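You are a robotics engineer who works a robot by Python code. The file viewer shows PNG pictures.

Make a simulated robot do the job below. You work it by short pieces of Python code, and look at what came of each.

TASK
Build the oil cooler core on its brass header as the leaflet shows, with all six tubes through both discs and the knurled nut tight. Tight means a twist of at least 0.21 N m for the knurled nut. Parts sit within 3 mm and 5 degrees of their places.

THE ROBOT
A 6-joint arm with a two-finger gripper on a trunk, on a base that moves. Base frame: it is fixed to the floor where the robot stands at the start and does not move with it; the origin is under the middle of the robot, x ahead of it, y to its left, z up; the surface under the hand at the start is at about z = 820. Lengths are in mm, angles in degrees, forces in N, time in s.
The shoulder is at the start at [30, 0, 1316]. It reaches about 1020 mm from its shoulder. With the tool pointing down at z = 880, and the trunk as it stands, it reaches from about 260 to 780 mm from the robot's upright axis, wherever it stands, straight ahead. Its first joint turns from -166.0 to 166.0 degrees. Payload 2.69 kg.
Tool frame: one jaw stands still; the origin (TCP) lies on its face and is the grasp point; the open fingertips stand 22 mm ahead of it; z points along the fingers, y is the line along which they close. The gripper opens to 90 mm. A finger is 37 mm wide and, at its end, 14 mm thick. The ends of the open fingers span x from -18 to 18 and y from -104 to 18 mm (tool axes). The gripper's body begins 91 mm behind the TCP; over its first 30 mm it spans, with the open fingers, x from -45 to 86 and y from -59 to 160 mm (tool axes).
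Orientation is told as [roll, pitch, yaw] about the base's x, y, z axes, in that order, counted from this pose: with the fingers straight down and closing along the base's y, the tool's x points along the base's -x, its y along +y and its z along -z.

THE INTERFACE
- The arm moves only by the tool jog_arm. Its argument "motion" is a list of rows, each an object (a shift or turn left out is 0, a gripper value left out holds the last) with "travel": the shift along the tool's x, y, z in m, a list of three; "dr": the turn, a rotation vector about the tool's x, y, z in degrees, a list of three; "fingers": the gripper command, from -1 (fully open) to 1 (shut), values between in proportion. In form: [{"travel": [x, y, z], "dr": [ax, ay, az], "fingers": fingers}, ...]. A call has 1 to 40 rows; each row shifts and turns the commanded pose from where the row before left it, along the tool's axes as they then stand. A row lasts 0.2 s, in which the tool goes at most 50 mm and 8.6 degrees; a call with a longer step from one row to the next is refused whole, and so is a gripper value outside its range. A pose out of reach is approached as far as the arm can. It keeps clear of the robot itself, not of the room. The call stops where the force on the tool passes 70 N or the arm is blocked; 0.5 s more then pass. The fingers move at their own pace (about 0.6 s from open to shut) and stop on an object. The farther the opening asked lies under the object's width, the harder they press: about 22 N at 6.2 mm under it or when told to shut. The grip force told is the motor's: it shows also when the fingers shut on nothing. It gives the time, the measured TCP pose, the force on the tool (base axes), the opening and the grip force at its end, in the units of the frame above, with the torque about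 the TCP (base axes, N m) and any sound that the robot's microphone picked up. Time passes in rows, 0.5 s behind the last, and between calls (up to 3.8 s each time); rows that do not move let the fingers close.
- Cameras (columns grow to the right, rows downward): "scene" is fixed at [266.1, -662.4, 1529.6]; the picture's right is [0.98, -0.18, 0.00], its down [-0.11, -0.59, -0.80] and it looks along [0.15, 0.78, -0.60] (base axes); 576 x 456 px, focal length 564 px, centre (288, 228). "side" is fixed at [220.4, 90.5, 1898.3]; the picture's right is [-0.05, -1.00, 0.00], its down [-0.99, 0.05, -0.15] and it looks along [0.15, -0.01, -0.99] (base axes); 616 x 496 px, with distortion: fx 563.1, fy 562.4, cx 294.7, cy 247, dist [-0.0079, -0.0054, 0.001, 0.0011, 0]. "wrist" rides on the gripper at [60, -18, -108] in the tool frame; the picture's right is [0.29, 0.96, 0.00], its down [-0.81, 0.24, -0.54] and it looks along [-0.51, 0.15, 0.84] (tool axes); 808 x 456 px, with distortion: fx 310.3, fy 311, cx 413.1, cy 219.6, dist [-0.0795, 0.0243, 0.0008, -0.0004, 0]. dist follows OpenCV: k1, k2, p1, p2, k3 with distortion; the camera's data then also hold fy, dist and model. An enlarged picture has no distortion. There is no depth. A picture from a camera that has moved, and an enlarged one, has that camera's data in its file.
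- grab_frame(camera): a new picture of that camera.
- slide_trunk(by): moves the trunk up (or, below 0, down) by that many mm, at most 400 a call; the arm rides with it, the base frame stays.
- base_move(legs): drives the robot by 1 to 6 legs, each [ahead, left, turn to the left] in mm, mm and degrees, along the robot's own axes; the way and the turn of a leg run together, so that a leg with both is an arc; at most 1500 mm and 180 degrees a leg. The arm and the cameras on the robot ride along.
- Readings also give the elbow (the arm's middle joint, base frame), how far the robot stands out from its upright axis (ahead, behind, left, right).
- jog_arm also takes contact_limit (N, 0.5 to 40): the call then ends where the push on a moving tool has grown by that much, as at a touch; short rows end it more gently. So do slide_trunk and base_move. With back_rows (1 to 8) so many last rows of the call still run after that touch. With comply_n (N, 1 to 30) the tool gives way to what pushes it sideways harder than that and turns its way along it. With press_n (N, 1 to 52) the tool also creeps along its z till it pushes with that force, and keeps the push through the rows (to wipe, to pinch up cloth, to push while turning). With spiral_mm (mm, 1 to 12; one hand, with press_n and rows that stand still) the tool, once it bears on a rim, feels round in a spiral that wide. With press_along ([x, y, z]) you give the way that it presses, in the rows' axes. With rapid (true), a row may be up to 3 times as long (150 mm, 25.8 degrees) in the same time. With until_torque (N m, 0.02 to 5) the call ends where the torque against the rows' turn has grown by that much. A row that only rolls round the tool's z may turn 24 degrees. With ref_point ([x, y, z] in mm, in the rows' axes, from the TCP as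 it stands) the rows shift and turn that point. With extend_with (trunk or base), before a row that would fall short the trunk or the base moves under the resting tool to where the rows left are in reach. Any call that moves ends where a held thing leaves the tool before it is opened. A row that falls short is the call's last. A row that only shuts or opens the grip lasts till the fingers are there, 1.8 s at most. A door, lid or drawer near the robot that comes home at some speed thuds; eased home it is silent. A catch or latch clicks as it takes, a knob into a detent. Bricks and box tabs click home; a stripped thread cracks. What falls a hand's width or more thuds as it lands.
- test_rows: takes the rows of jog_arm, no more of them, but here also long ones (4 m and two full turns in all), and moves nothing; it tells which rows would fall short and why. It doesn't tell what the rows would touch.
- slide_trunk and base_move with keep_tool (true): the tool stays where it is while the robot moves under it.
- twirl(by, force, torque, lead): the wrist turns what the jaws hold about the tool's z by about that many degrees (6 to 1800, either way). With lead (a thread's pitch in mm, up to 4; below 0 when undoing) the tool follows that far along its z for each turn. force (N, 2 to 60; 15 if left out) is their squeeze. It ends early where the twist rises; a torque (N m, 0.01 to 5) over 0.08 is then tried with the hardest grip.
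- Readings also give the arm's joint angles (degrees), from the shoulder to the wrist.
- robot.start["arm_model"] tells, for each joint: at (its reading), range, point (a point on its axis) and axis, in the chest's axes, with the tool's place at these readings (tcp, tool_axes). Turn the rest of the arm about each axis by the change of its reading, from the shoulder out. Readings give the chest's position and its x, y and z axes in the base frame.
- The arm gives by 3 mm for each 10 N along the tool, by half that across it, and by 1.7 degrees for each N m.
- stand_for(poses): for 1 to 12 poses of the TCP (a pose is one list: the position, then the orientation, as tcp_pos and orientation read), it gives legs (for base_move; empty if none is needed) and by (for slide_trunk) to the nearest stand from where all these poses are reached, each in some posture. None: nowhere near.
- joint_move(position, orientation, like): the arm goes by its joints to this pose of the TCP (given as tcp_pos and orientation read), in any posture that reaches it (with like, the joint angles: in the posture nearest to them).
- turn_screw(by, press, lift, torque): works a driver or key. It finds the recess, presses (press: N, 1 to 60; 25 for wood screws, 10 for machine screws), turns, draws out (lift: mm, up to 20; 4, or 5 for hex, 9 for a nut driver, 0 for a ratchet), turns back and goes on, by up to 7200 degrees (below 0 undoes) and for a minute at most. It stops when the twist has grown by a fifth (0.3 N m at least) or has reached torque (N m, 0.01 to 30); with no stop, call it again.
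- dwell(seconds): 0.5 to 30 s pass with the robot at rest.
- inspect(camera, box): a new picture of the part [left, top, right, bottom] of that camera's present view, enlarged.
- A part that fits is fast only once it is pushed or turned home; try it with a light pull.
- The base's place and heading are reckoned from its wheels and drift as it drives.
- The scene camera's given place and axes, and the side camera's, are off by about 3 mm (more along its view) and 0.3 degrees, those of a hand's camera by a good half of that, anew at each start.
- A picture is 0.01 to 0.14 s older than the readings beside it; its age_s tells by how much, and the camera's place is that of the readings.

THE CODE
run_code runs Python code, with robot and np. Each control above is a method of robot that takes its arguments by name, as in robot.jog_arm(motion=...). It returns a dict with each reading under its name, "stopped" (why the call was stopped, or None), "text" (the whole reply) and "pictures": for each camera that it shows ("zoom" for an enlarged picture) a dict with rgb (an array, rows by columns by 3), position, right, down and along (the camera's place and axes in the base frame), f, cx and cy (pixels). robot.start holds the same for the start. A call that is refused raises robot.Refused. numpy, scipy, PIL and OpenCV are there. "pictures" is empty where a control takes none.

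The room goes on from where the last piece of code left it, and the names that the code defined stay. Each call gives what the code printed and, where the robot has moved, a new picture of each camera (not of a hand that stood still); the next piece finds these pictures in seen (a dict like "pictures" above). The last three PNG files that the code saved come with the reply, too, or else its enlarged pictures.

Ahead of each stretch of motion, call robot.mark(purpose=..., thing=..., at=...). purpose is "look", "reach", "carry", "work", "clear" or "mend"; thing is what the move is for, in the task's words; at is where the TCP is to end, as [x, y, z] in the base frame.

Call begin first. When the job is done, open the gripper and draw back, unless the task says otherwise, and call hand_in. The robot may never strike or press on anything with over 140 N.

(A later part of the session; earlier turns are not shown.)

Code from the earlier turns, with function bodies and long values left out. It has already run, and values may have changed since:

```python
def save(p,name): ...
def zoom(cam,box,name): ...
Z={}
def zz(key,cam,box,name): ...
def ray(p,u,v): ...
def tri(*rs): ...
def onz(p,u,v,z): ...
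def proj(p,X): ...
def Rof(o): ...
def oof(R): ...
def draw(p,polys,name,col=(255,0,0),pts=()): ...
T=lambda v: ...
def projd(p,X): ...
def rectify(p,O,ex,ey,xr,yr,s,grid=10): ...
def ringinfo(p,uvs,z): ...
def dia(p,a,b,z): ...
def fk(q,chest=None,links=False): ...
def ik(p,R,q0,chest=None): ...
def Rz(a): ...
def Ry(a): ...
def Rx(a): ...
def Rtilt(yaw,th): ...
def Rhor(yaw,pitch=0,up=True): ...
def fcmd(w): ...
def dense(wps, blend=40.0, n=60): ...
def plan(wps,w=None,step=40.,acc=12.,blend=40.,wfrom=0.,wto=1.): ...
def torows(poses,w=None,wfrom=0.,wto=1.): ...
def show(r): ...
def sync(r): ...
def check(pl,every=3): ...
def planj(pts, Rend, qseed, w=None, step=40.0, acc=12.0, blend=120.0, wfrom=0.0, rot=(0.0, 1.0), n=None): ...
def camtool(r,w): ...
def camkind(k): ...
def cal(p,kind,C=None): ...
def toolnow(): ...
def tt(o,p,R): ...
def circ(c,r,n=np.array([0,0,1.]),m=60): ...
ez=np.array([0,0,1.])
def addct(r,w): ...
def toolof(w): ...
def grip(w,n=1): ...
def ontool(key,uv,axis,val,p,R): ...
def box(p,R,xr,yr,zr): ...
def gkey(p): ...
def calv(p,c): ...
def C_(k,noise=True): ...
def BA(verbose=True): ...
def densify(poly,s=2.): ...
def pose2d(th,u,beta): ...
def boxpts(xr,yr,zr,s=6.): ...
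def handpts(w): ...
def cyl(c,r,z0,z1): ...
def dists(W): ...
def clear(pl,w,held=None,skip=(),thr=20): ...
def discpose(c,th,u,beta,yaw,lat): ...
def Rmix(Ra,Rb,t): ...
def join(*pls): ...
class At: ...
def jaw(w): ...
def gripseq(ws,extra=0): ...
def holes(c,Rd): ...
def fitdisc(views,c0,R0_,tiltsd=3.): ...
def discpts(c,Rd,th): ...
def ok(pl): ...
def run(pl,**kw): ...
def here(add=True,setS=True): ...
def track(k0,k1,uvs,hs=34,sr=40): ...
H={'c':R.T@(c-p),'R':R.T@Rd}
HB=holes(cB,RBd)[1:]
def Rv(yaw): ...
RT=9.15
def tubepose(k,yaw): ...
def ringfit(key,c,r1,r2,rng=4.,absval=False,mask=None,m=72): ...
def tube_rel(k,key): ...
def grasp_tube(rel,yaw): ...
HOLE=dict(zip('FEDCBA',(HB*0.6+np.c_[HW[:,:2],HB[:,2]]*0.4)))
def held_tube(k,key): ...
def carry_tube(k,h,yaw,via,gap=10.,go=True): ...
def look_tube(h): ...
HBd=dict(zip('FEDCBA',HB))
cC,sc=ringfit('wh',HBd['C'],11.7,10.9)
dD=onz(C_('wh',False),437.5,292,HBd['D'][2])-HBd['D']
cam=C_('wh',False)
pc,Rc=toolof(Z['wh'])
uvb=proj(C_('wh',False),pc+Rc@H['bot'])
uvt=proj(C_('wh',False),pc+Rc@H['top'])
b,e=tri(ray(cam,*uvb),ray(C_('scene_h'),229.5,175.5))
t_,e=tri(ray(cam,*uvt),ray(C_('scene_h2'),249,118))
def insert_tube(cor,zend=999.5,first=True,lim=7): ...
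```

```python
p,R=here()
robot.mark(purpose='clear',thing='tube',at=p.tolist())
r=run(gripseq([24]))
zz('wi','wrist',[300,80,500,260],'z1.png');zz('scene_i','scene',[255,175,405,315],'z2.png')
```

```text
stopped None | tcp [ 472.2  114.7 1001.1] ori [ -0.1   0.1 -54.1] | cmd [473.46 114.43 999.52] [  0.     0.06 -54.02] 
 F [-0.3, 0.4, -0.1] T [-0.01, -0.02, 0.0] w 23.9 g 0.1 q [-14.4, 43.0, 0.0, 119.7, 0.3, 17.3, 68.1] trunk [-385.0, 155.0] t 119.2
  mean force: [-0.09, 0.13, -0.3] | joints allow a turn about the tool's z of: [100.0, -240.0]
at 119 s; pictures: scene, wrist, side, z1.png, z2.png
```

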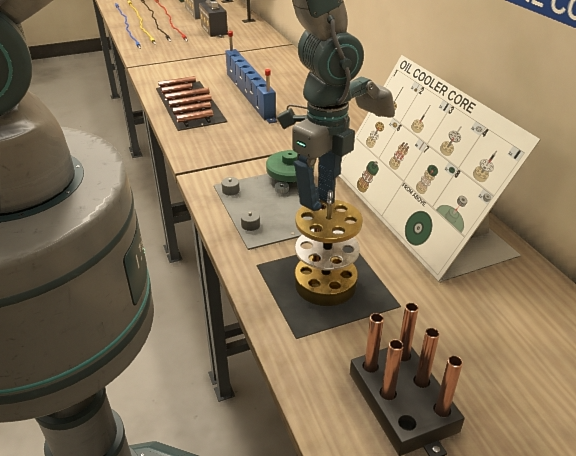

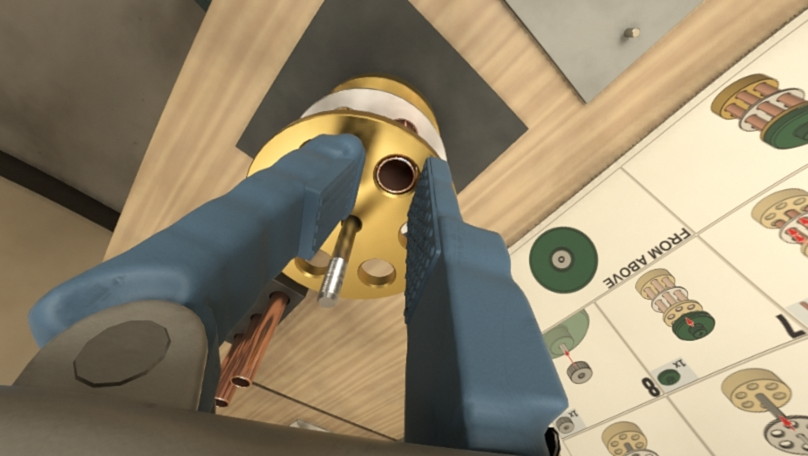

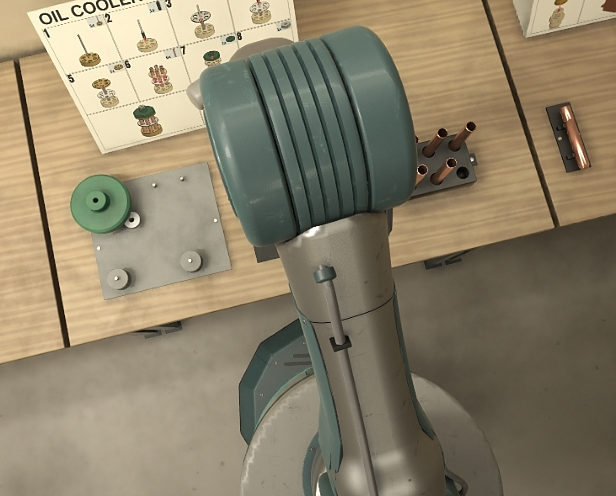

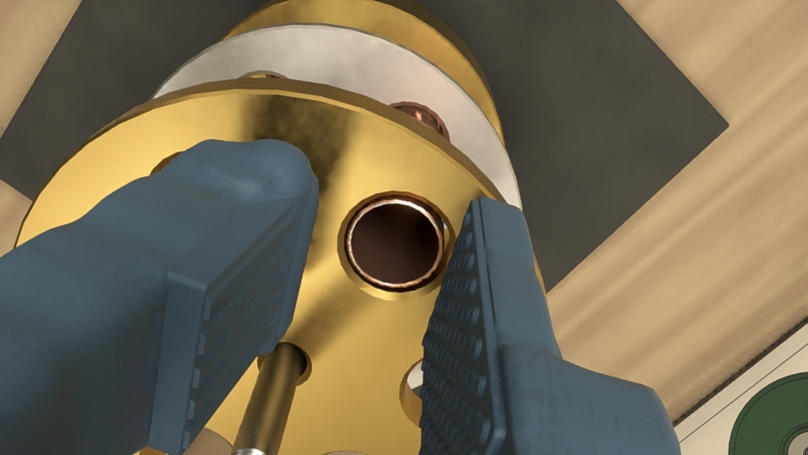

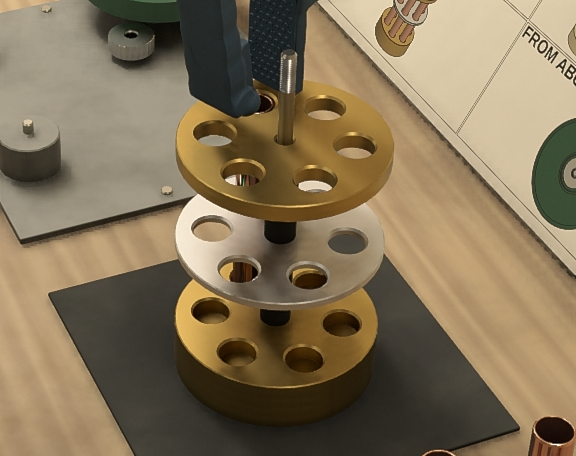

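```python
def reach_tube(k,yaw,up=72):
    p,R=here();R2=Rv(yaw);tg=tubepose(k,yaw);pre=tg+R2[:,1]*4.5+ez*37
    pl=plan([(p+ez*up,R,14),(pre+ez*35,R2,28),(pre,R2)],w=31,step=42,acc=10,wfrom=.5)
    clear(pl,27,thr=15)
    robot.mark(purpose='reach',thing='tube',at=tg.tolist())
    r=run(pl)
    if r['stopped']: return None
    zz('wr','wrist',[300,60,520,260],'z1.png')
    return tube_rel(k,'wr')
def fetch(k,yaw,h,yaw2,via,up=72):
    rel=reach_tube(k,yaw,up)
    if rel is None or not grasp_tube(rel,yaw): print('HALT');return
    zz('wg','wrist',[300,60,520,260],'z3.png');held_tube(k,'wg')
    carry_tube(k,h,yaw2,via,gap=8.)
    look_tube(h)
fetch('t5',-50,'A',-50,[(482,-15,1000)])
```

```text
rows 14 max step 38.7 0.5 near: {('fixed', 'brassTop'): (7.7, 0), ('jaw', 'rod'): (11.6, 1), ('jaw', 'brassTop'): (14.1, 0), ('fixed', 'rod'): (14.6, 5), ('fixed', 't5'): (9.6, 13)}
stopped None | tcp [ 509.1 -188.1  984.9] ori [  0.1   0.1 -49.9] | cmd [ 507.22 -188.4   987.62] [  0.   0. -50.] 
 F [-0.5, -0.3, 0.1] T [-0.01, -0.01, -0.02] w 31.3 g 0.0 q [21.5, 48.5, 0.0, 108.9, 0.4, 22.4, 28.1] trunk [-385.0, 155.0] t 123.2
  joints allow a turn about the tool's z of: [140.0, -200.0]
t5 seen off [ 0.8 -0.1  0. ] score 60.0 in tool [ -1.22 -14.48  28.09]
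stopped None | tcp [ 503.6 -192.8  950.2] ori [  0.1   0.1 -49.9] | cmd [ 505.16 -191.86  949.73] [  0.   0. -50.] 
 F [-0.2, -0.6, -1.2] T [-0.01, 0.04, 0.01] w 31.3 g 0.0 q [22.2, 52.7, 0.0, 108.0, 0.5, 19.2, 27.3] trunk [-385.0, 155.0] t 124.6
  joints allow a turn about the tool's z of: [140.0, -200.0]
before shut [-1.4  -8.44 -5.4 ] 52.2
stopped None | tcp [ 503.9 -192.6  949.9] ori [  0.1   0.2 -50. ] | cmd [ 505.16 -191.86  949.73] [  0.   0. -50.] 
 F [0.4, 0.3, 0.5] T [0.02, -0.02, 0.0] w 18.4 g 21.6 q [22.2, 52.8, 0.0, 107.9, 0.6, 19.3, 27.2] trunk [-385.0, 155.0] t 125.2
  mean force: [0.2, -0.24, 0.12] | joints allow a turn about the tool's z of: [140.0, -200.0]
held [-0.74 -8.04 -6.16] [  0.16   0.1  -57.3 ]
rows 14 max step 39.9 0.0 near: {('fixed', 't2'): (21.6, 1), ('fixed', 't4'): (20.6, 0), ('held', 'table'): (6.4, 0), ('held', 'brassTop'): (4.2, 13), ('held', 'rod'): (22.2, 13), ('held', 's1'): (22.7, 13)}
stopped None | tcp [ 486.2   44.5 1101.7] ori [  0.1   0.2 -50. ] | cmd [ 485.06   44.64 1104.84] [  0.1    0.16 -50.  ] 
 F [0.7, 0.7, -0.4] T [0.04, 0.03, 0.01] w 18.4 g 22.4 q [-5.5, 29.8, 0.0, 120.6, 0.3, 29.4, 55.1] trunk [-385.0, 155.0] t 129.1
  joints allow a turn about the tool's z of: [110.0, -230.0]
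bottom - hole [ 1.5  -0.65  5.36] lean [-0.02 -0.01 57.3 ]
at 129 s; pictures: scene, wrist, side, z3.png, z1.png, z2.png
```

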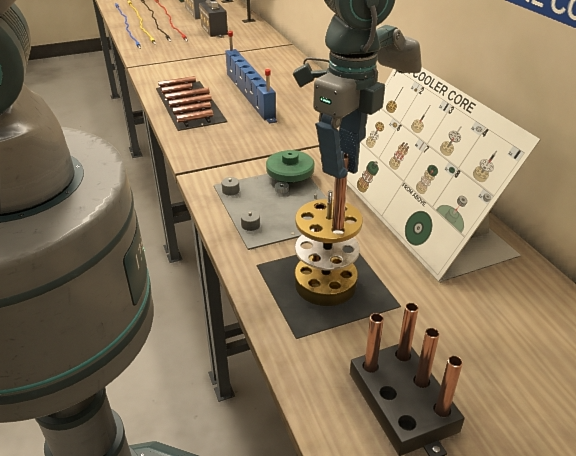

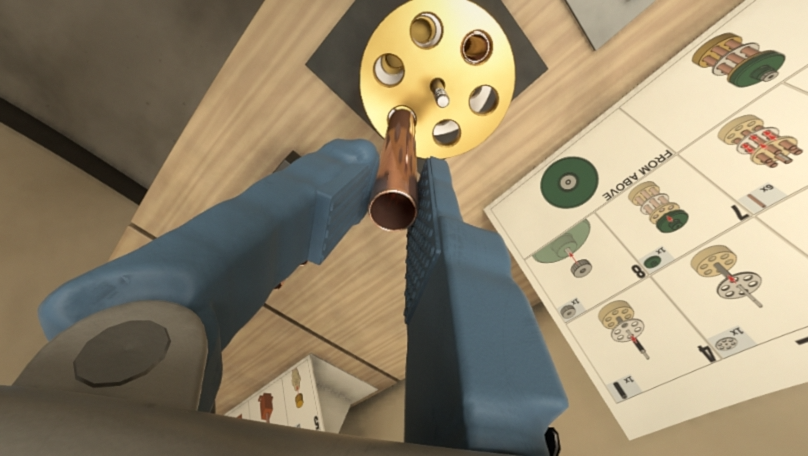

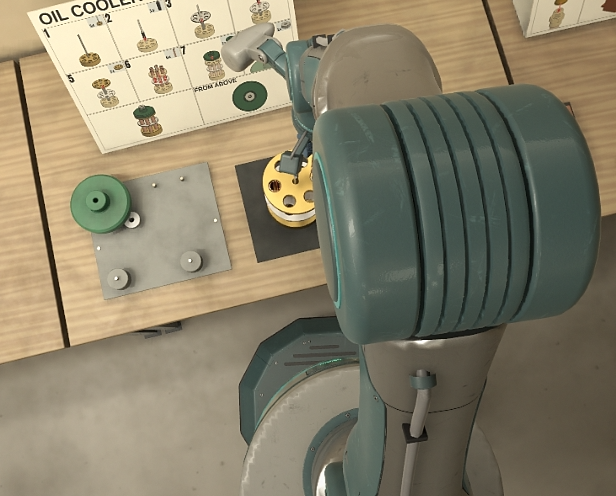

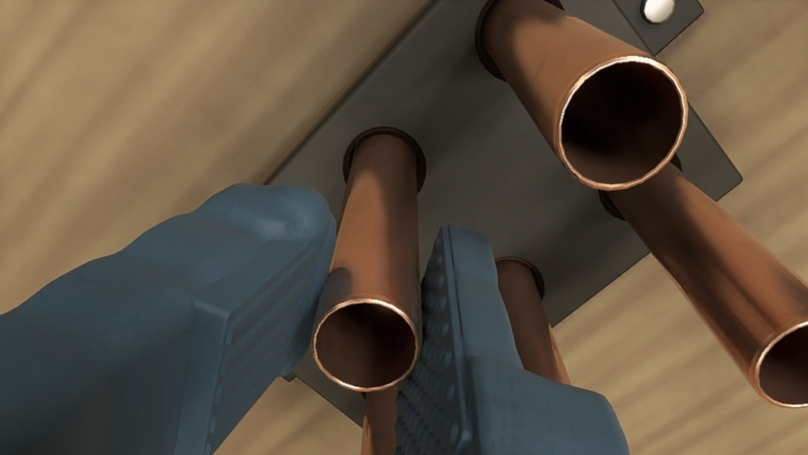

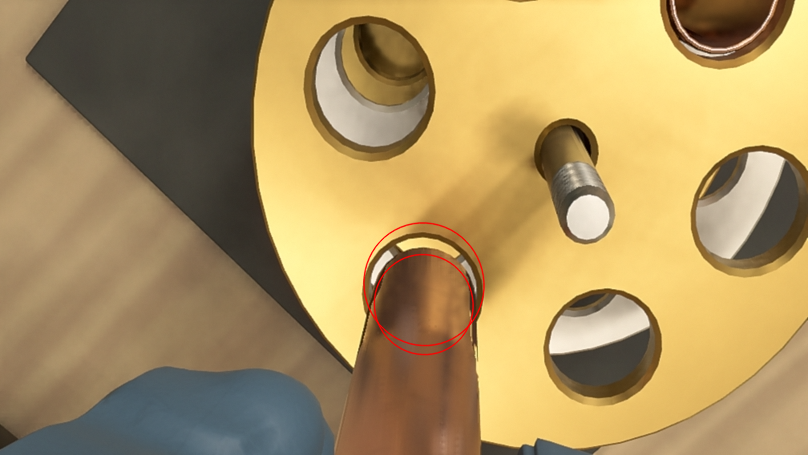

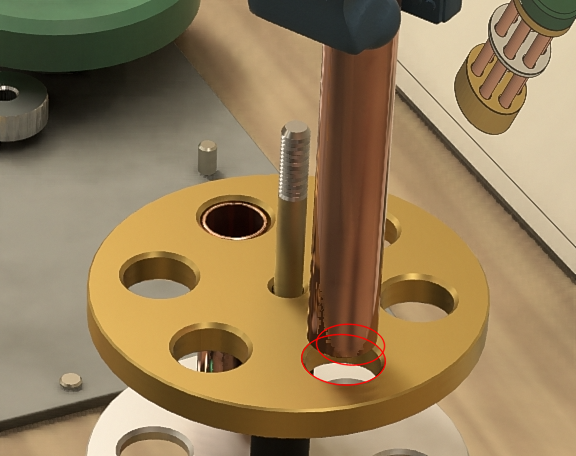

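```python
def offset(h,w_hole,w_tube,s_tube):
    cam=C_('wh',False);d=onz(cam,*w_hole,HBd[h][2])-HBd[h];cam['position']=cam['position']-d
    b,e=tri(ray(cam,*w_tube),ray(C_('scene_h'),*s_tube));pc,Rc=toolof(Z['wh'])
    print('cam shift',Rc.T@d,'bottom - hole',b-HOLE[h],np.round(e,2),'in tool',Rc.T@(b-pc+d),H['bot']);return b-HOLE[h]
o=offset('A',(422.5,294),(424.5,298),(341.5,336.5))
zz('scene_h2','scene',[290,140,386,240],'z3.png')
p,R=here(setS=False)
draw(C_('scene_h2'),[circ(HOLE['A']+o+ez*z,RT) for z in(0,45,90)],'z3.png')
```

```text
cam shift [-1.46  0.12 -0.  ] bottom - hole [-0.44  1.06  6.94] [0.06 0.06] in tool [  0.57  -8.48 121.29] [ -1.1   -8.26 122.44]
at 129 s; pictures: z3.png
```

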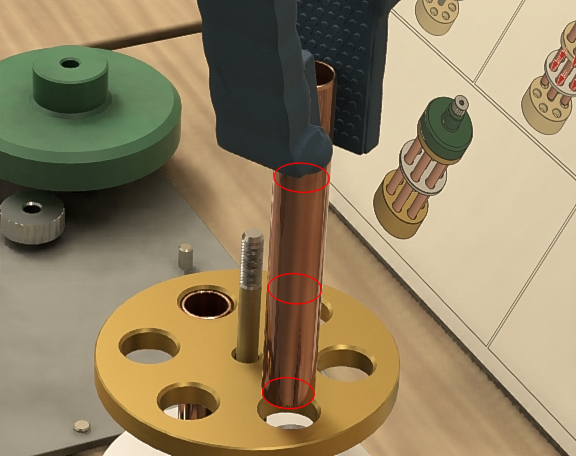

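```python
def finish_tube(o):
    r=insert_tube(-o)
    if r['stopped']: return False
    p,R=here()
    robot.mark(purpose='clear',thing='tube',at=p.tolist())
    r=run(gripseq([24]))
    zz('wi','wrist',[280,60,560,300],'z1.png');zz('scene_i','scene',[255,175,405,315],'z2.png');return True
print(finish_tube(o))
```

```text
stopped None | tcp [ 488.1   44.1 1000.7] ori [  0.    0.2 -50. ] | cmd [486.96  42.92 999.5 ] [  0.12   0.15 -49.99] 
 F [-0.3, -1.3, -1.1] T [-0.03, 0.04, 0.02] w 17.7 g 22.3 q [-5.5, 43.1, 0.0, 119.4, 0.3, 17.4, 55.1] trunk [-385.0, 155.0] t 134.3
  mean force: [-0.52, -1.31, -0.33] | joints allow a turn about the tool's z of: [110.0, -230.0]
[ 487.42   44.08 1000.44] [ -0.04   0.19 -50.  ]
stopped None | tcp [ 487.9   45.1 1001.6] ori [  0.2  -0.1 -49.9] | cmd [ 487.42   44.08 1000.44] [ -0.04   0.19 -50.  ] 
 F [0.0, 0.0, 0.3] T [-0.01, 0.0, -0.01] w 24.4 g 0.0 q [-5.6, 42.9, 0.0, 119.8, -0.2, 16.9, 55.7] trunk [-385.0, 155.0] t 135.1
  mean force: [-0.33, -0.39, -0.31] | joints allow a turn about the tool's z of: [110.0, -230.0]
True
at 135 s; pictures: scene, wrist, side, z1.png, z2.png
```

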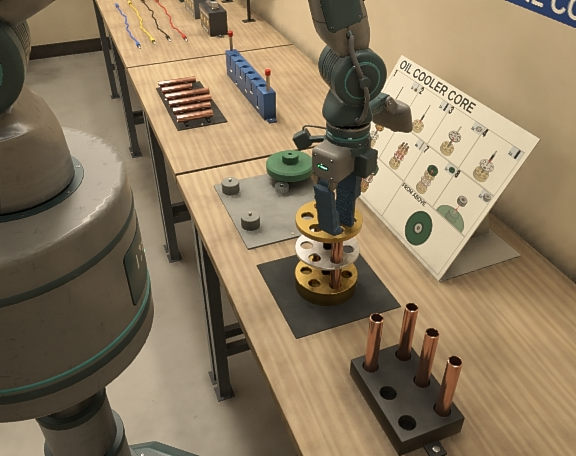

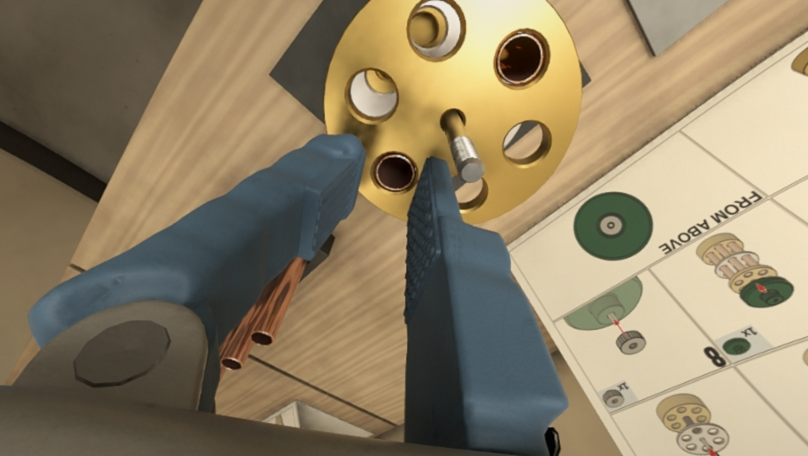

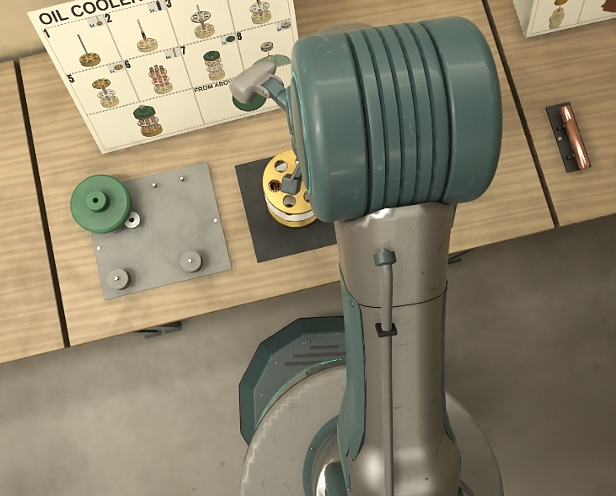

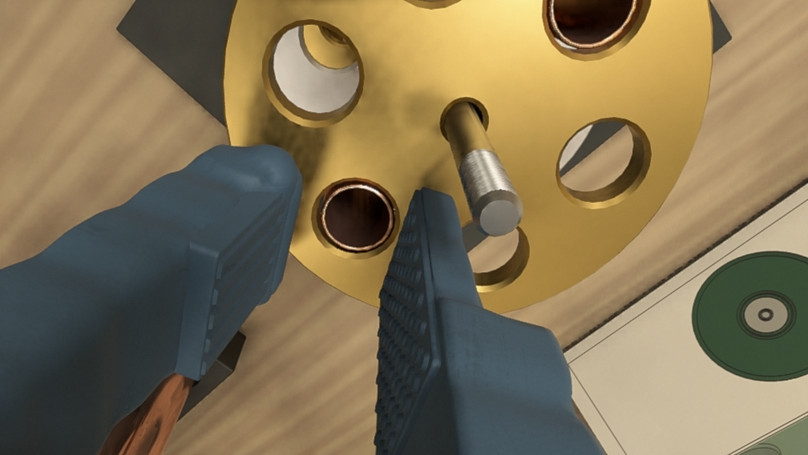

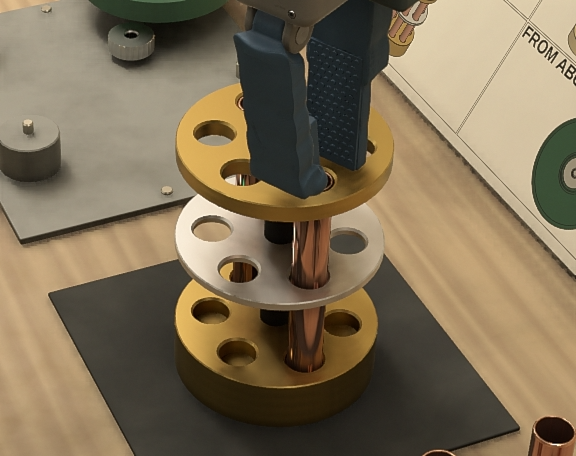

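```python
_held=held_tube
def held_tube(k,key):
    _held(k,key);H['bot']=H['bot']+np.array([1.2,0,0.5])
fetch('t4',-45,'C',-24,[(436,30,1000)],up=24)
```

```text
rows 9 max step 41.8 1.1 near: {('fixed', 'rod'): (10.6, 0), ('fixed', 'brassTop'): (8.6, 0), ('jaw', 'brassTop'): (14.8, 0), ('fixed', 't4'): (9.9, 8)}
stopped None | tcp [ 494.2 -137.1  986.7] ori [ -0.3   0.2 -45.4] | cmd [ 496.41 -136.53  987.89] [  0.   0. -45.] 
 F [-1.2, 0.4, 0.1] T [-0.02, 0.01, 0.05] w 31.2 g 0.0 q [16.4, 46.5, 0.0, 114.2, -0.6, 19.4, 29.6] trunk [-385.0, 155.0] t 137.9
  joints allow a turn about the tool's z of: [140.0, -200.0]
t4 seen off [ 1.7 -1.   0. ] score 60.0 in tool [ -1.92 -10.89  29.2 ]
stopped None | tcp [ 495.5 -140.6  950.5] ori [ -0.2  -0.1 -44.9] | cmd [ 494.54 -140.23  950.23] [  0.   0. -45.] 
 F [-0.6, 0.6, 0.6] T [0.02, -0.03, -0.03] w 31.2 g 0.0 q [16.8, 51.3, 0.0, 112.9, -0.4, 15.5, 28.4] trunk [-385.0, 155.0] t 139.2
  joints allow a turn about the tool's z of: [140.0, -200.0]
before shut [ 0.56 -8.73 -8.61] 58.1
stopped None | tcp [ 495.8 -140.8  950.8] ori [ -0.2   0.  -44.9] | cmd [ 494.54 -140.23  950.23] [  0.   0. -45.] 
 F [-1.0, 0.1, -0.9] T [0.01, -0.03, -0.01] w 18.5 g 21.4 q [16.8, 51.3, 0.0, 112.8, -0.3, 15.7, 28.3] trunk [-385.0, 155.0] t 140.0
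  mean force: [-0.25, -0.05, -0.13] | joints allow a turn about the tool's z of: [140.0, -200.0]
held [ 0.72 -8.23 -8.43] [ -0.03  -0.15 -57.3 ]
rows 15 max step 36.6 3.1 near: {('fixed', 't1'): (19.1, 0), ('held', 'table'): (7.8, 0), ('held', 'brassTop'): (4.8, 14), ('held', 'rod'): (20.4, 13), ('held', 's1'): (22.8, 14)}
stopped None | tcp [ 442.9   92.9 1101.7] ori [ -0.1  -0.1 -23.8] | cmd [ 443.62   92.71 1103.13] [ -0.15  -0.03 -24.  ] 
 F [-0.1, 0.3, -0.1] T [0.0, -0.01, 0.01] w 18.5 g 21.8 q [-12.7, 26.7, 0.0, 127.0, -0.4, 26.0, 36.8] trunk [-385.0, 155.0] t 144.1
  joints allow a turn about the tool's z of: [130.0, -210.0]
bottom - hole [-0.27 -0.24  7.52] lean [-0.11  0.02 57.3 ]
at 144 s; pictures: scene, wrist, side, z3.png, z1.png, z2.png
```

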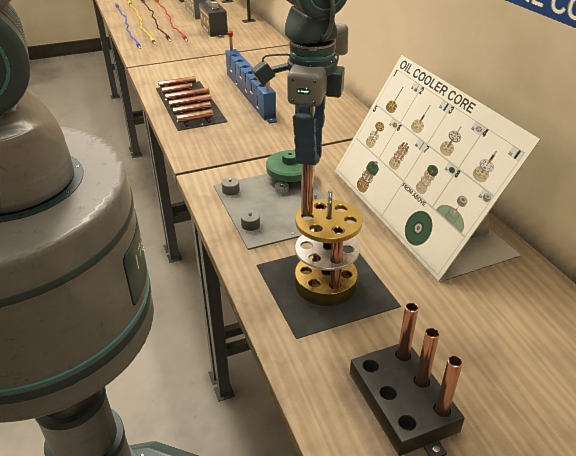

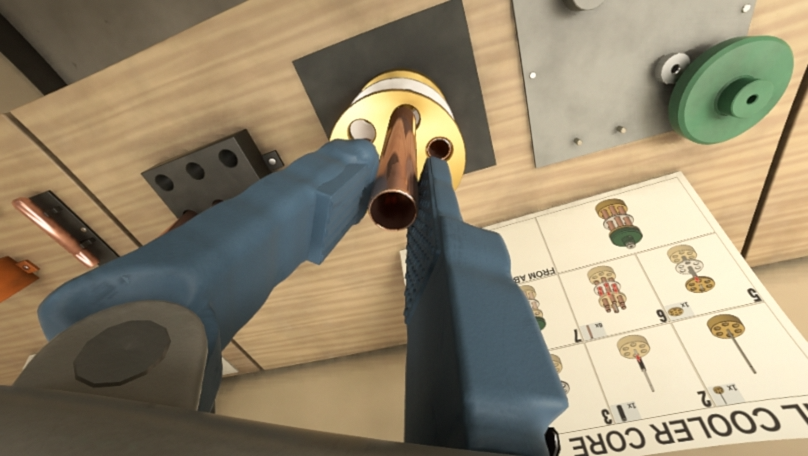

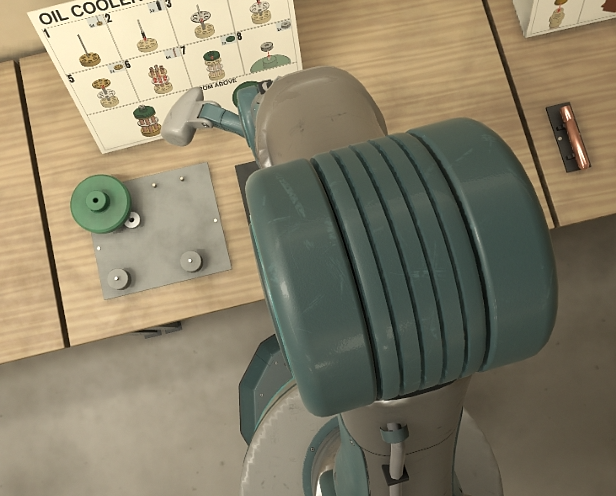

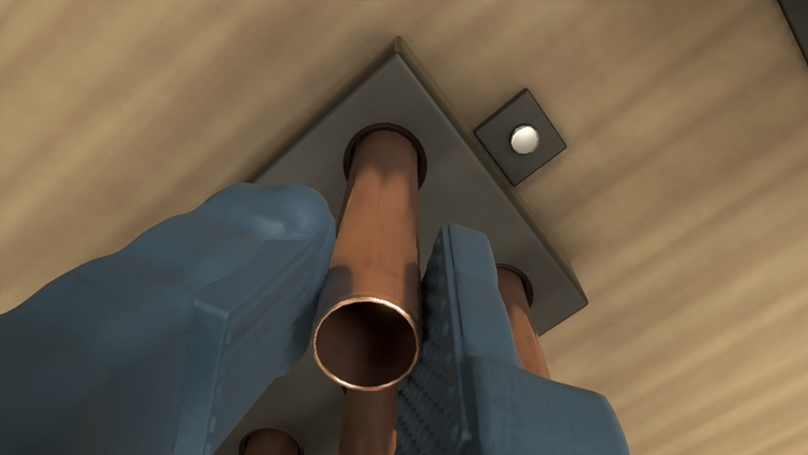

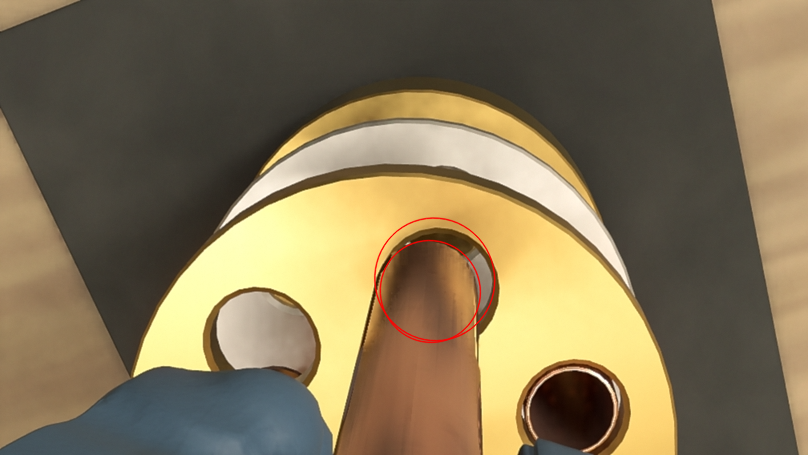

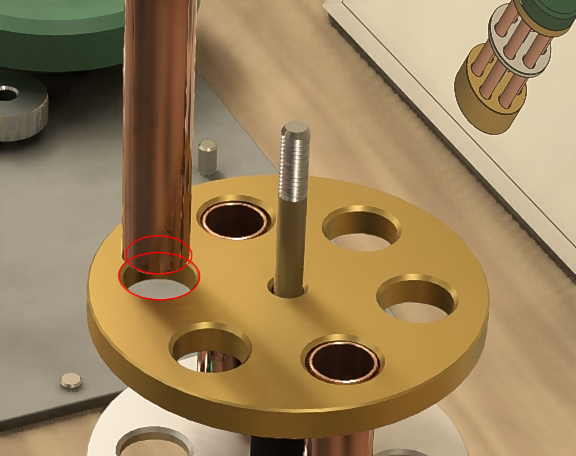

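```python
Z['w_cov2']=robot.inspect(camera='wrist',box=[630,0,808,160])['pictures']['zoom']
o=offset('C',(438,290),(429,291),(155,255))
if np.linalg.norm(o[:2])<3: print(finish_tube(o+np.array([.3,.2,0])))
```

```text
cam shift [-1.32  1.11  0.  ] bottom - hole [-1.66 -1.23  8.09] [0.22 0.22] in tool [  1.85  -7.99 120.9 ] [  1.98  -7.88 120.67]
stopped None | tcp [ 443.6   94.9 1000.5] ori [ -0.1  -0.3 -23.7] | cmd [444.45  93.56 999.5 ] [ -0.12  -0.14 -23.84] 
 F [0.7, -0.7, -0.6] T [-0.05, -0.01, 0.01] w 18.5 g 21.8 q [-13.0, 41.1, 0.0, 125.8, -1.3, 12.8, 38.0] trunk [-385.0, 155.0] t 149.3
  mean force: [0.91, -1.1, -0.31] | joints allow a turn about the tool's z of: [130.0, -210.0]
[ 443.39   94.86 1000.12] [ -0.2   -0.27 -23.74]
stopped None | tcp [ 443.5   94.8 1000.4] ori [ -0.2  -0.2 -23.7] | cmd [ 443.39   94.86 1000.12] [ -0.2   -0.27 -23.74] 
 F [0.0, 0.0, 0.1] T [0.0, -0.03, -0.01] w 24.1 g 0.0 q [-13.0, 41.1, 0.0, 125.7, -1.3, 12.9, 38.0] trunk [-385.0, 155.0] t 150.3
  mean force: [0.19, -0.09, -0.37] | joints allow a turn about the tool's z of: [130.0, -210.0]
True
at 150 s; pictures: scene, wrist, side, z1.png, z2.png
```

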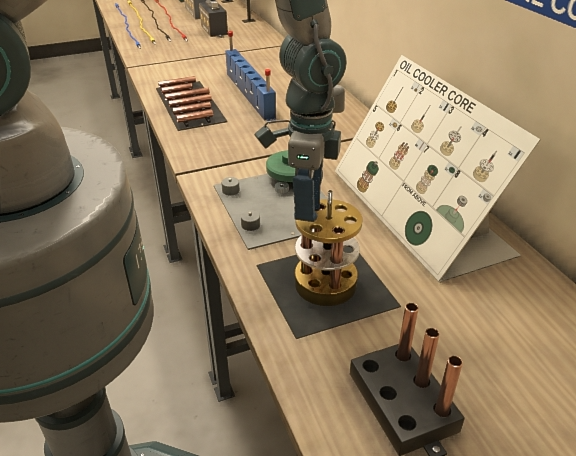

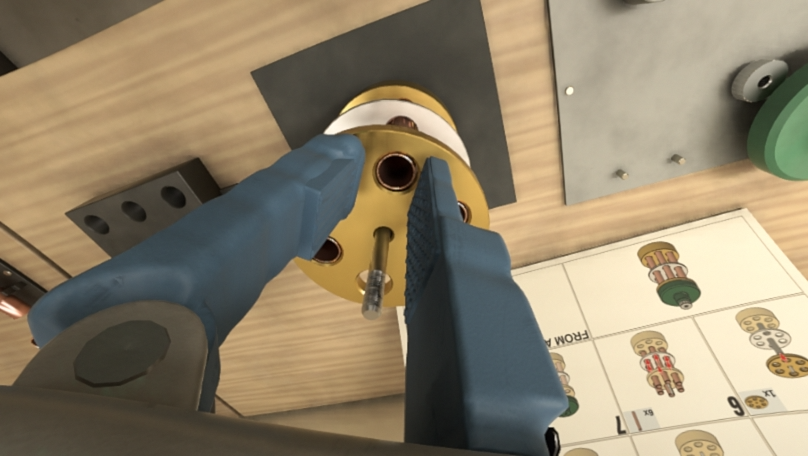

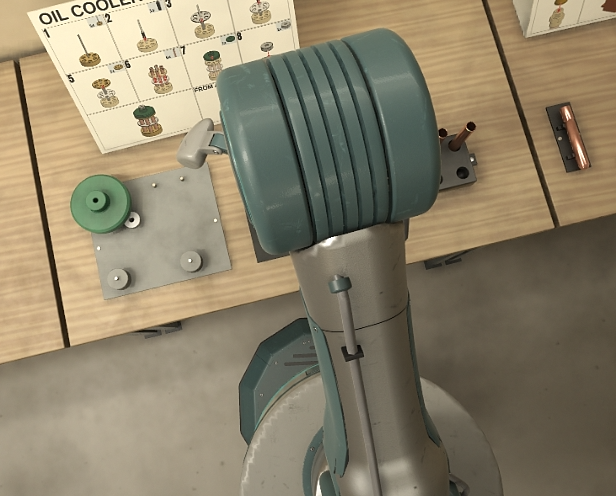

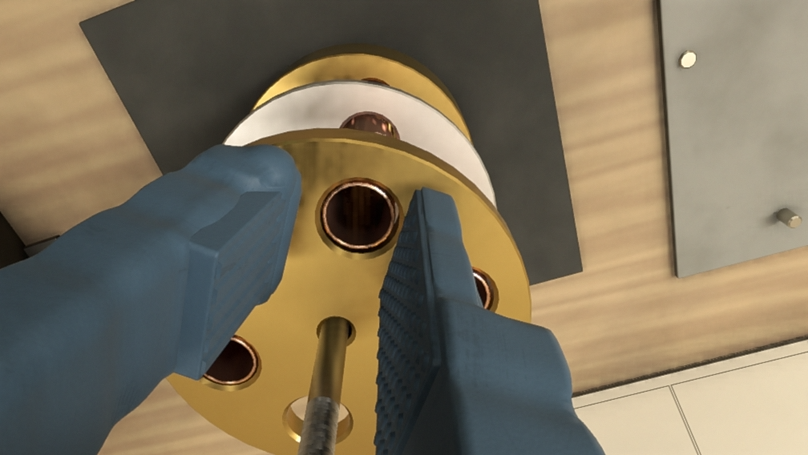

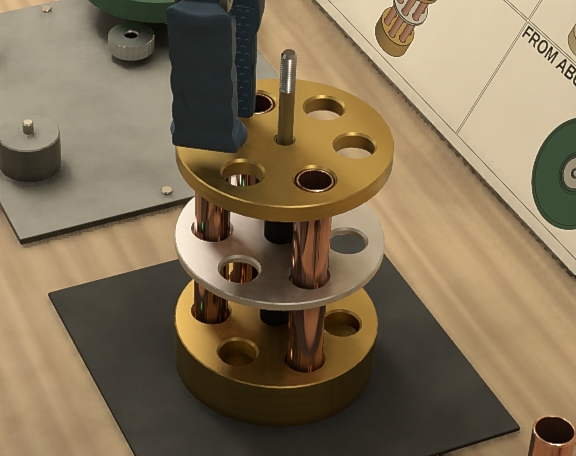

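```python
fetch('t3',-25,'F',-10,[(514,10,1000)],up=70)
```

```text
rows 14 max step 42.0 0.2 near: {('fixed', 'brassTop'): (7.0, 0), ('jaw', 'brassTop'): (13.5, 0), ('fixed', 't3'): (9.8, 13)}
stopped None | tcp [ 568.7 -225.3  987.4] ori [  0.7  -0.2 -25. ] | cmd [ 567.45 -225.32  987.84] [  0.   0. -25.] 
 F [-0.4, -0.1, -0.4] T [0.0, 0.03, 0.02] w 31.3 g 0.0 q [23.0, 53.3, 0.0, 95.2, 1.1, 31.1, 1.1] trunk [-385.0, 155.0] t 154.2
  joints allow a turn about the tool's z of: [170.0, -170.0]
t3 seen off [1.18 1.62 0.  ] score 58.6 in tool [  0.65 -12.73  29.97]
stopped None | tcp [ 565.4 -229.8  949.3] ori [  0.1   0.2 -25. ] | cmd [ 566.78 -227.87  950.08] [  0.   0. -25.] 
 F [-0.7, -1.3, -0.2] T [-0.02, -0.04, 0.01] w 31.3 g 0.1 q [23.2, 57.8, 0.0, 93.4, 0.0, 28.9, 1.8] trunk [-385.0, 155.0] t 155.5
  joints allow a turn about the tool's z of: [170.0, -170.0]
before shut [-0.46 -9.1  -8.76] 55.0
stopped None | tcp [ 565.7 -229.4  948.9] ori [ -0.3   0.2 -24.9] | cmd [ 566.78 -227.87  950.08] [  0.   0. -25.] 
 F [0.3, -0.4, -0.2] T [0.01, -0.02, -0.02] w 18.4 g 22.3 q [23.0, 57.8, 0.0, 93.4, -0.8, 28.8, 2.7] trunk [-385.0, 155.0] t 156.3
  mean force: [0.21, 0.05, -0.19] | joints allow a turn about the tool's z of: [170.0, -170.0]
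held [-1.19 -8.28 -7.73] [  0.18  -0.34 -57.3 ]
rows 16 max step 38.9 1.7 near: {('fixed', 't2'): (16.5, 0), ('held', 'table'): (6.7, 0), ('held', 'brassTop'): (4.8, 15), ('held', 'rod'): (23.9, 15), ('held', 's1'): (24.5, 15)}
stopped None | tcp [ 508.    71.3 1104.5] ori [-0.4  0.3 -9.9] | cmd [ 507.99   70.59 1103.9 ] [ -0.34   0.18 -10.  ] 
 F [0.3, 0.3, -0.2] T [0.0, 0.0, 0.01] w 18.4 g 21.6 q [-8.6, 31.8, 0.0, 115.9, -0.5, 32.6, 19.0] trunk [-385.0, 155.0] t 160.6
  joints allow a turn about the tool's z of: [150.0, -190.0]
bottom - hole [-0.55  0.32  8.51] lean [ 0.17  0.05 57.3 ]
at 161 s; pictures: scene, wrist, side, z3.png, z1.png, z2.png
```

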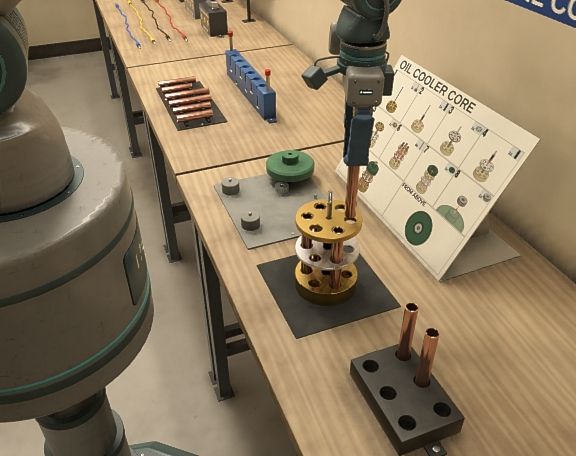

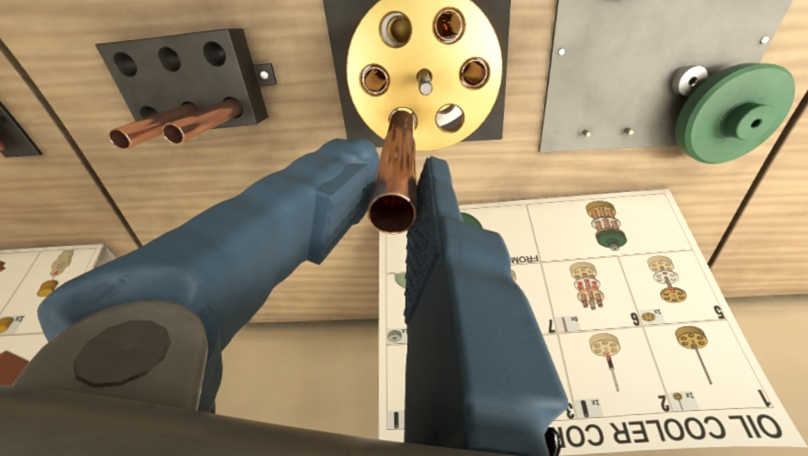

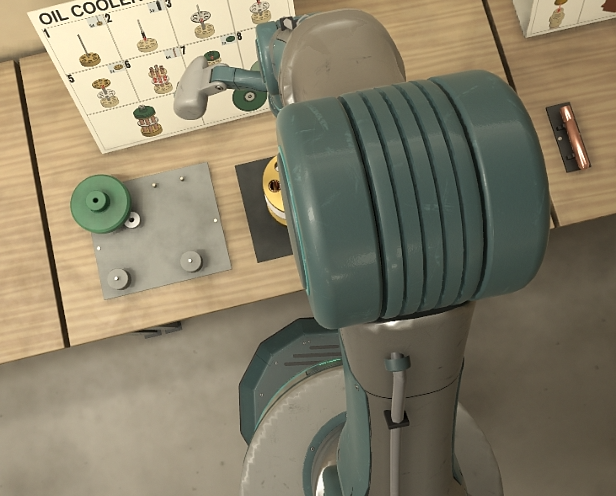

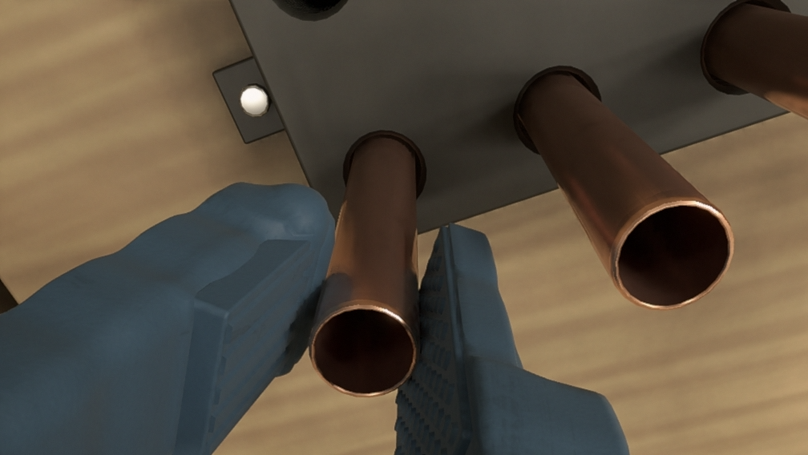

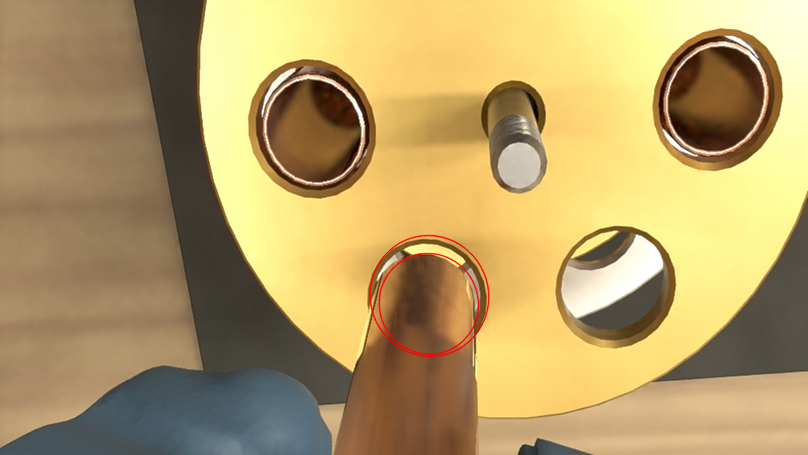

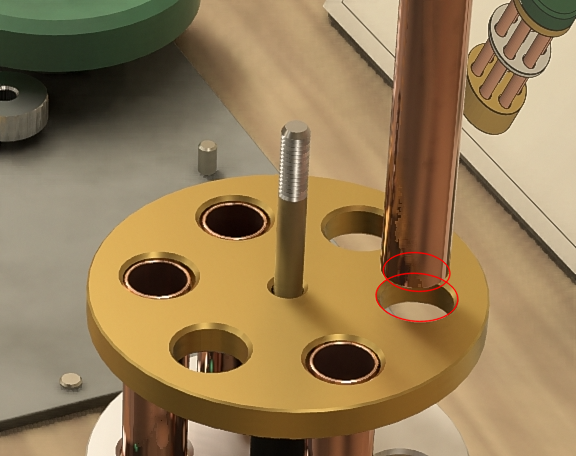

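```python
Z['w_cov3']=robot.inspect(camera='wrist',box=[640,20,808,180])['pictures']['zoom']
o=offset('F',(428.5,299.5),(424.5,304),(415.5,270.5))
if np.linalg.norm(o[:2])<3: print(finish_tube(o+np.array([.3,.3,0])))
```

```text
cam shift [-0.29  0.03 -0.  ] bottom - hole [-1.2  -0.63  9.5 ] [0.15 0.15] in tool [ -0.4   -8.27 120.29] [ -0.4   -7.53 121.36]
stopped None | tcp [507.9  70.3 998.2] ori [-0.2  0.5 -9.9] | cmd [508.7   71.33 999.5 ] [-0.41  0.34 -9.95] 
 F [0.7, 1.1, -0.8] T [0.09, -0.05, -0.01] w 18.4 g 21.7 q [-8.5, 44.9, 0.0, 114.9, -0.6, 20.5, 18.9] trunk [-385.0, 155.0] t 165.9
  mean force: [0.9, 0.91, -0.8] | joints allow a turn about the tool's z of: [150.0, -190.0]
[507.82  70.48 998.76] [-0.29  0.42 -9.92]
stopped None | tcp [508.   69.3 998.6] ori [-0.5  0.3 -9.9] | cmd [507.82  70.48 998.76] [-0.29  0.42 -9.92] 
 F [0.5, 0.1, -0.2] T [0.01, -0.01, -0.02] w 24.2 g 0.0 q [-8.4, 44.8, 0.0, 114.9, -0.6, 20.6, 18.9] trunk [-385.0, 155.0] t 166.7
  mean force: [-0.09, 0.08, -0.68] | joints allow a turn about the tool's z of: [150.0, -190.0]
True
at 167 s; pictures: scene, wrist, side, z1.png, z2.png
```

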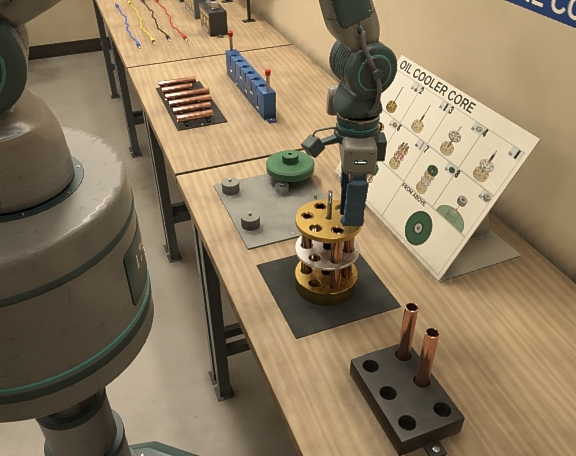

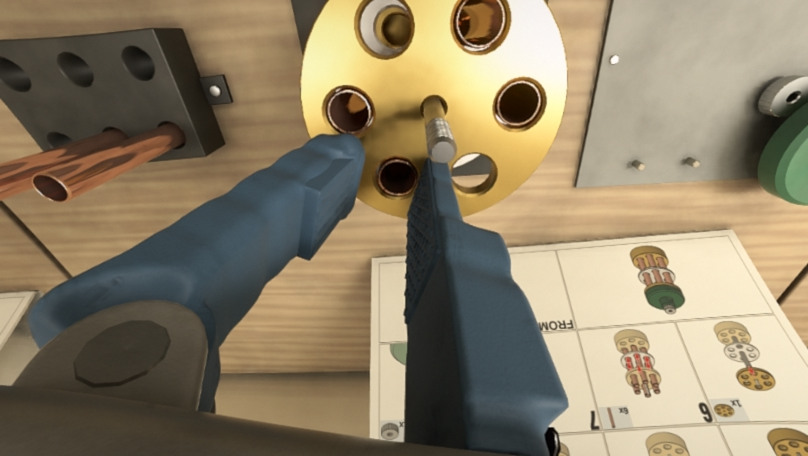

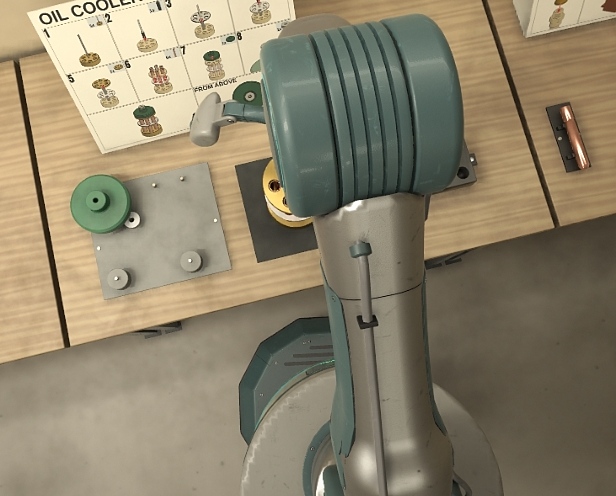

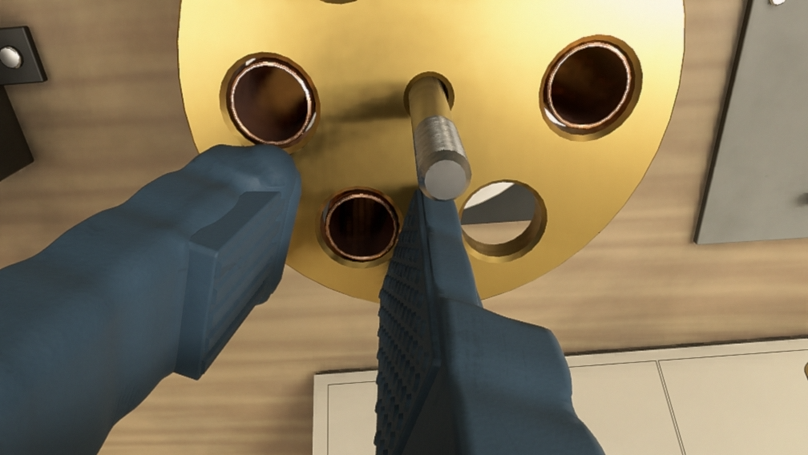

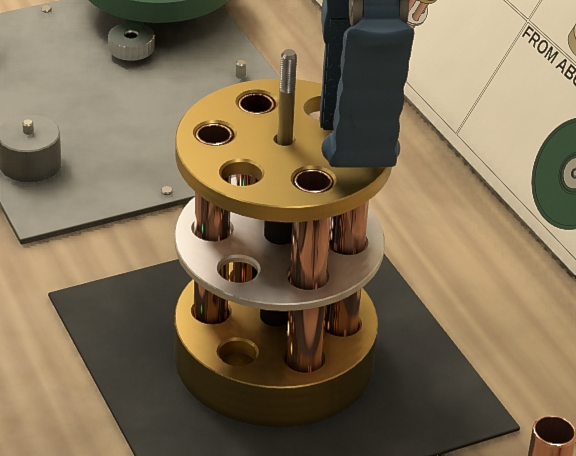

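```python
fetch('t2',-6,'B',20,[(455,0,1000)],up=26)
```

```text
rows 11 max step 39.7 0.6 near: {('fixed', 'rod'): (13.9, 0), ('fixed', 'brassTop'): (5.4, 0), ('jaw', 'brassTop'): (12.2, 0), ('fixed', 't2'): (9.9, 10)}
stopped None | tcp [ 556.  -170.1  988.9] ori [ 0.1 -0.1 -6. ] | cmd [ 553.16 -173.11  987.89] [ 0.  0. -6.] 
 F [0.3, -0.8, 0.4] T [-0.03, -0.01, 0.02] w 30.4 g 0.1 q [18.1, 50.8, 0.0, 101.6, 0.1, 27.3, -12.3] trunk [-385.0, 155.0] t 170.1
  joints allow a turn about the tool's z of: [180.0, -160.0]
t2 seen off [0.28 0.58 0.  ] score 60.0 in tool [  1.79 -14.61  29.39]
stopped None | tcp [ 552.2 -176.9  951.3] ori [ 0.1 -0.1 -6. ] | cmd [ 553.31 -176.21  951.12] [ 0.  0. -6.] 
 F [0.1, 0.2, 0.0] T [-0.02, 0.0, 0.02] w 30.4 g 0.0 q [18.7, 55.1, 0.0, 100.4, 0.1, 24.3, -13.0] trunk [-385.0, 155.0] t 171.5
  joints allow a turn about the tool's z of: [180.0, -160.0]
before shut [-1.13 -9.05 -7.58] 56.3
stopped None | tcp [ 552.7 -176.7  951.8] ori [ 0.2  0.  -6. ] | cmd [ 553.31 -176.21  951.12] [ 0.  0. -6.] 
 F [0.0, 0.5, 1.3] T [-0.04, -0.01, 0.02] w 18.3 g 21.7 q [18.7, 55.1, 0.0, 100.2, 0.2, 24.4, -13.0] trunk [-385.0, 155.0] t 172.3
  mean force: [-0.15, -0.33, 1.06] | joints allow a turn about the tool's z of: [180.0, -160.0]
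held [-1.08 -8.29 -6.4 ] [  0.03   0.12 -57.3 ]
rows 15 max step 38.4 3.6 near: {('fixed', 't1'): (19.7, 0), ('held', 'table'): (7.5, 0), ('held', 'brassTop'): (4.6, 14), ('held', 'rod'): (21.5, 14), ('held', 's1'): (22.4, 14)}
stopped None | tcp [ 443.    58.5 1103.3] ori [ 0.   0.  19.8] | cmd [ 442.62   58.49 1105.06] [ 0.12  0.03 20.  ] 
 F [0.1, -0.2, -0.9] T [0.01, 0.0, -0.04] w 18.3 g 22.2 q [-8.1, 26.1, 0.0, 128.1, -0.1, 25.6, -11.6] trunk [-385.0, 155.0] t 176.4
  joints allow a turn about the tool's z of: [180.0, -160.0]
bottom - hole [-0.08 -0.8   6.58] lean [-0.05  0.13 57.3 ]
at 176 s; pictures: scene, wrist, side, z3.png, z1.png, z2.png
```

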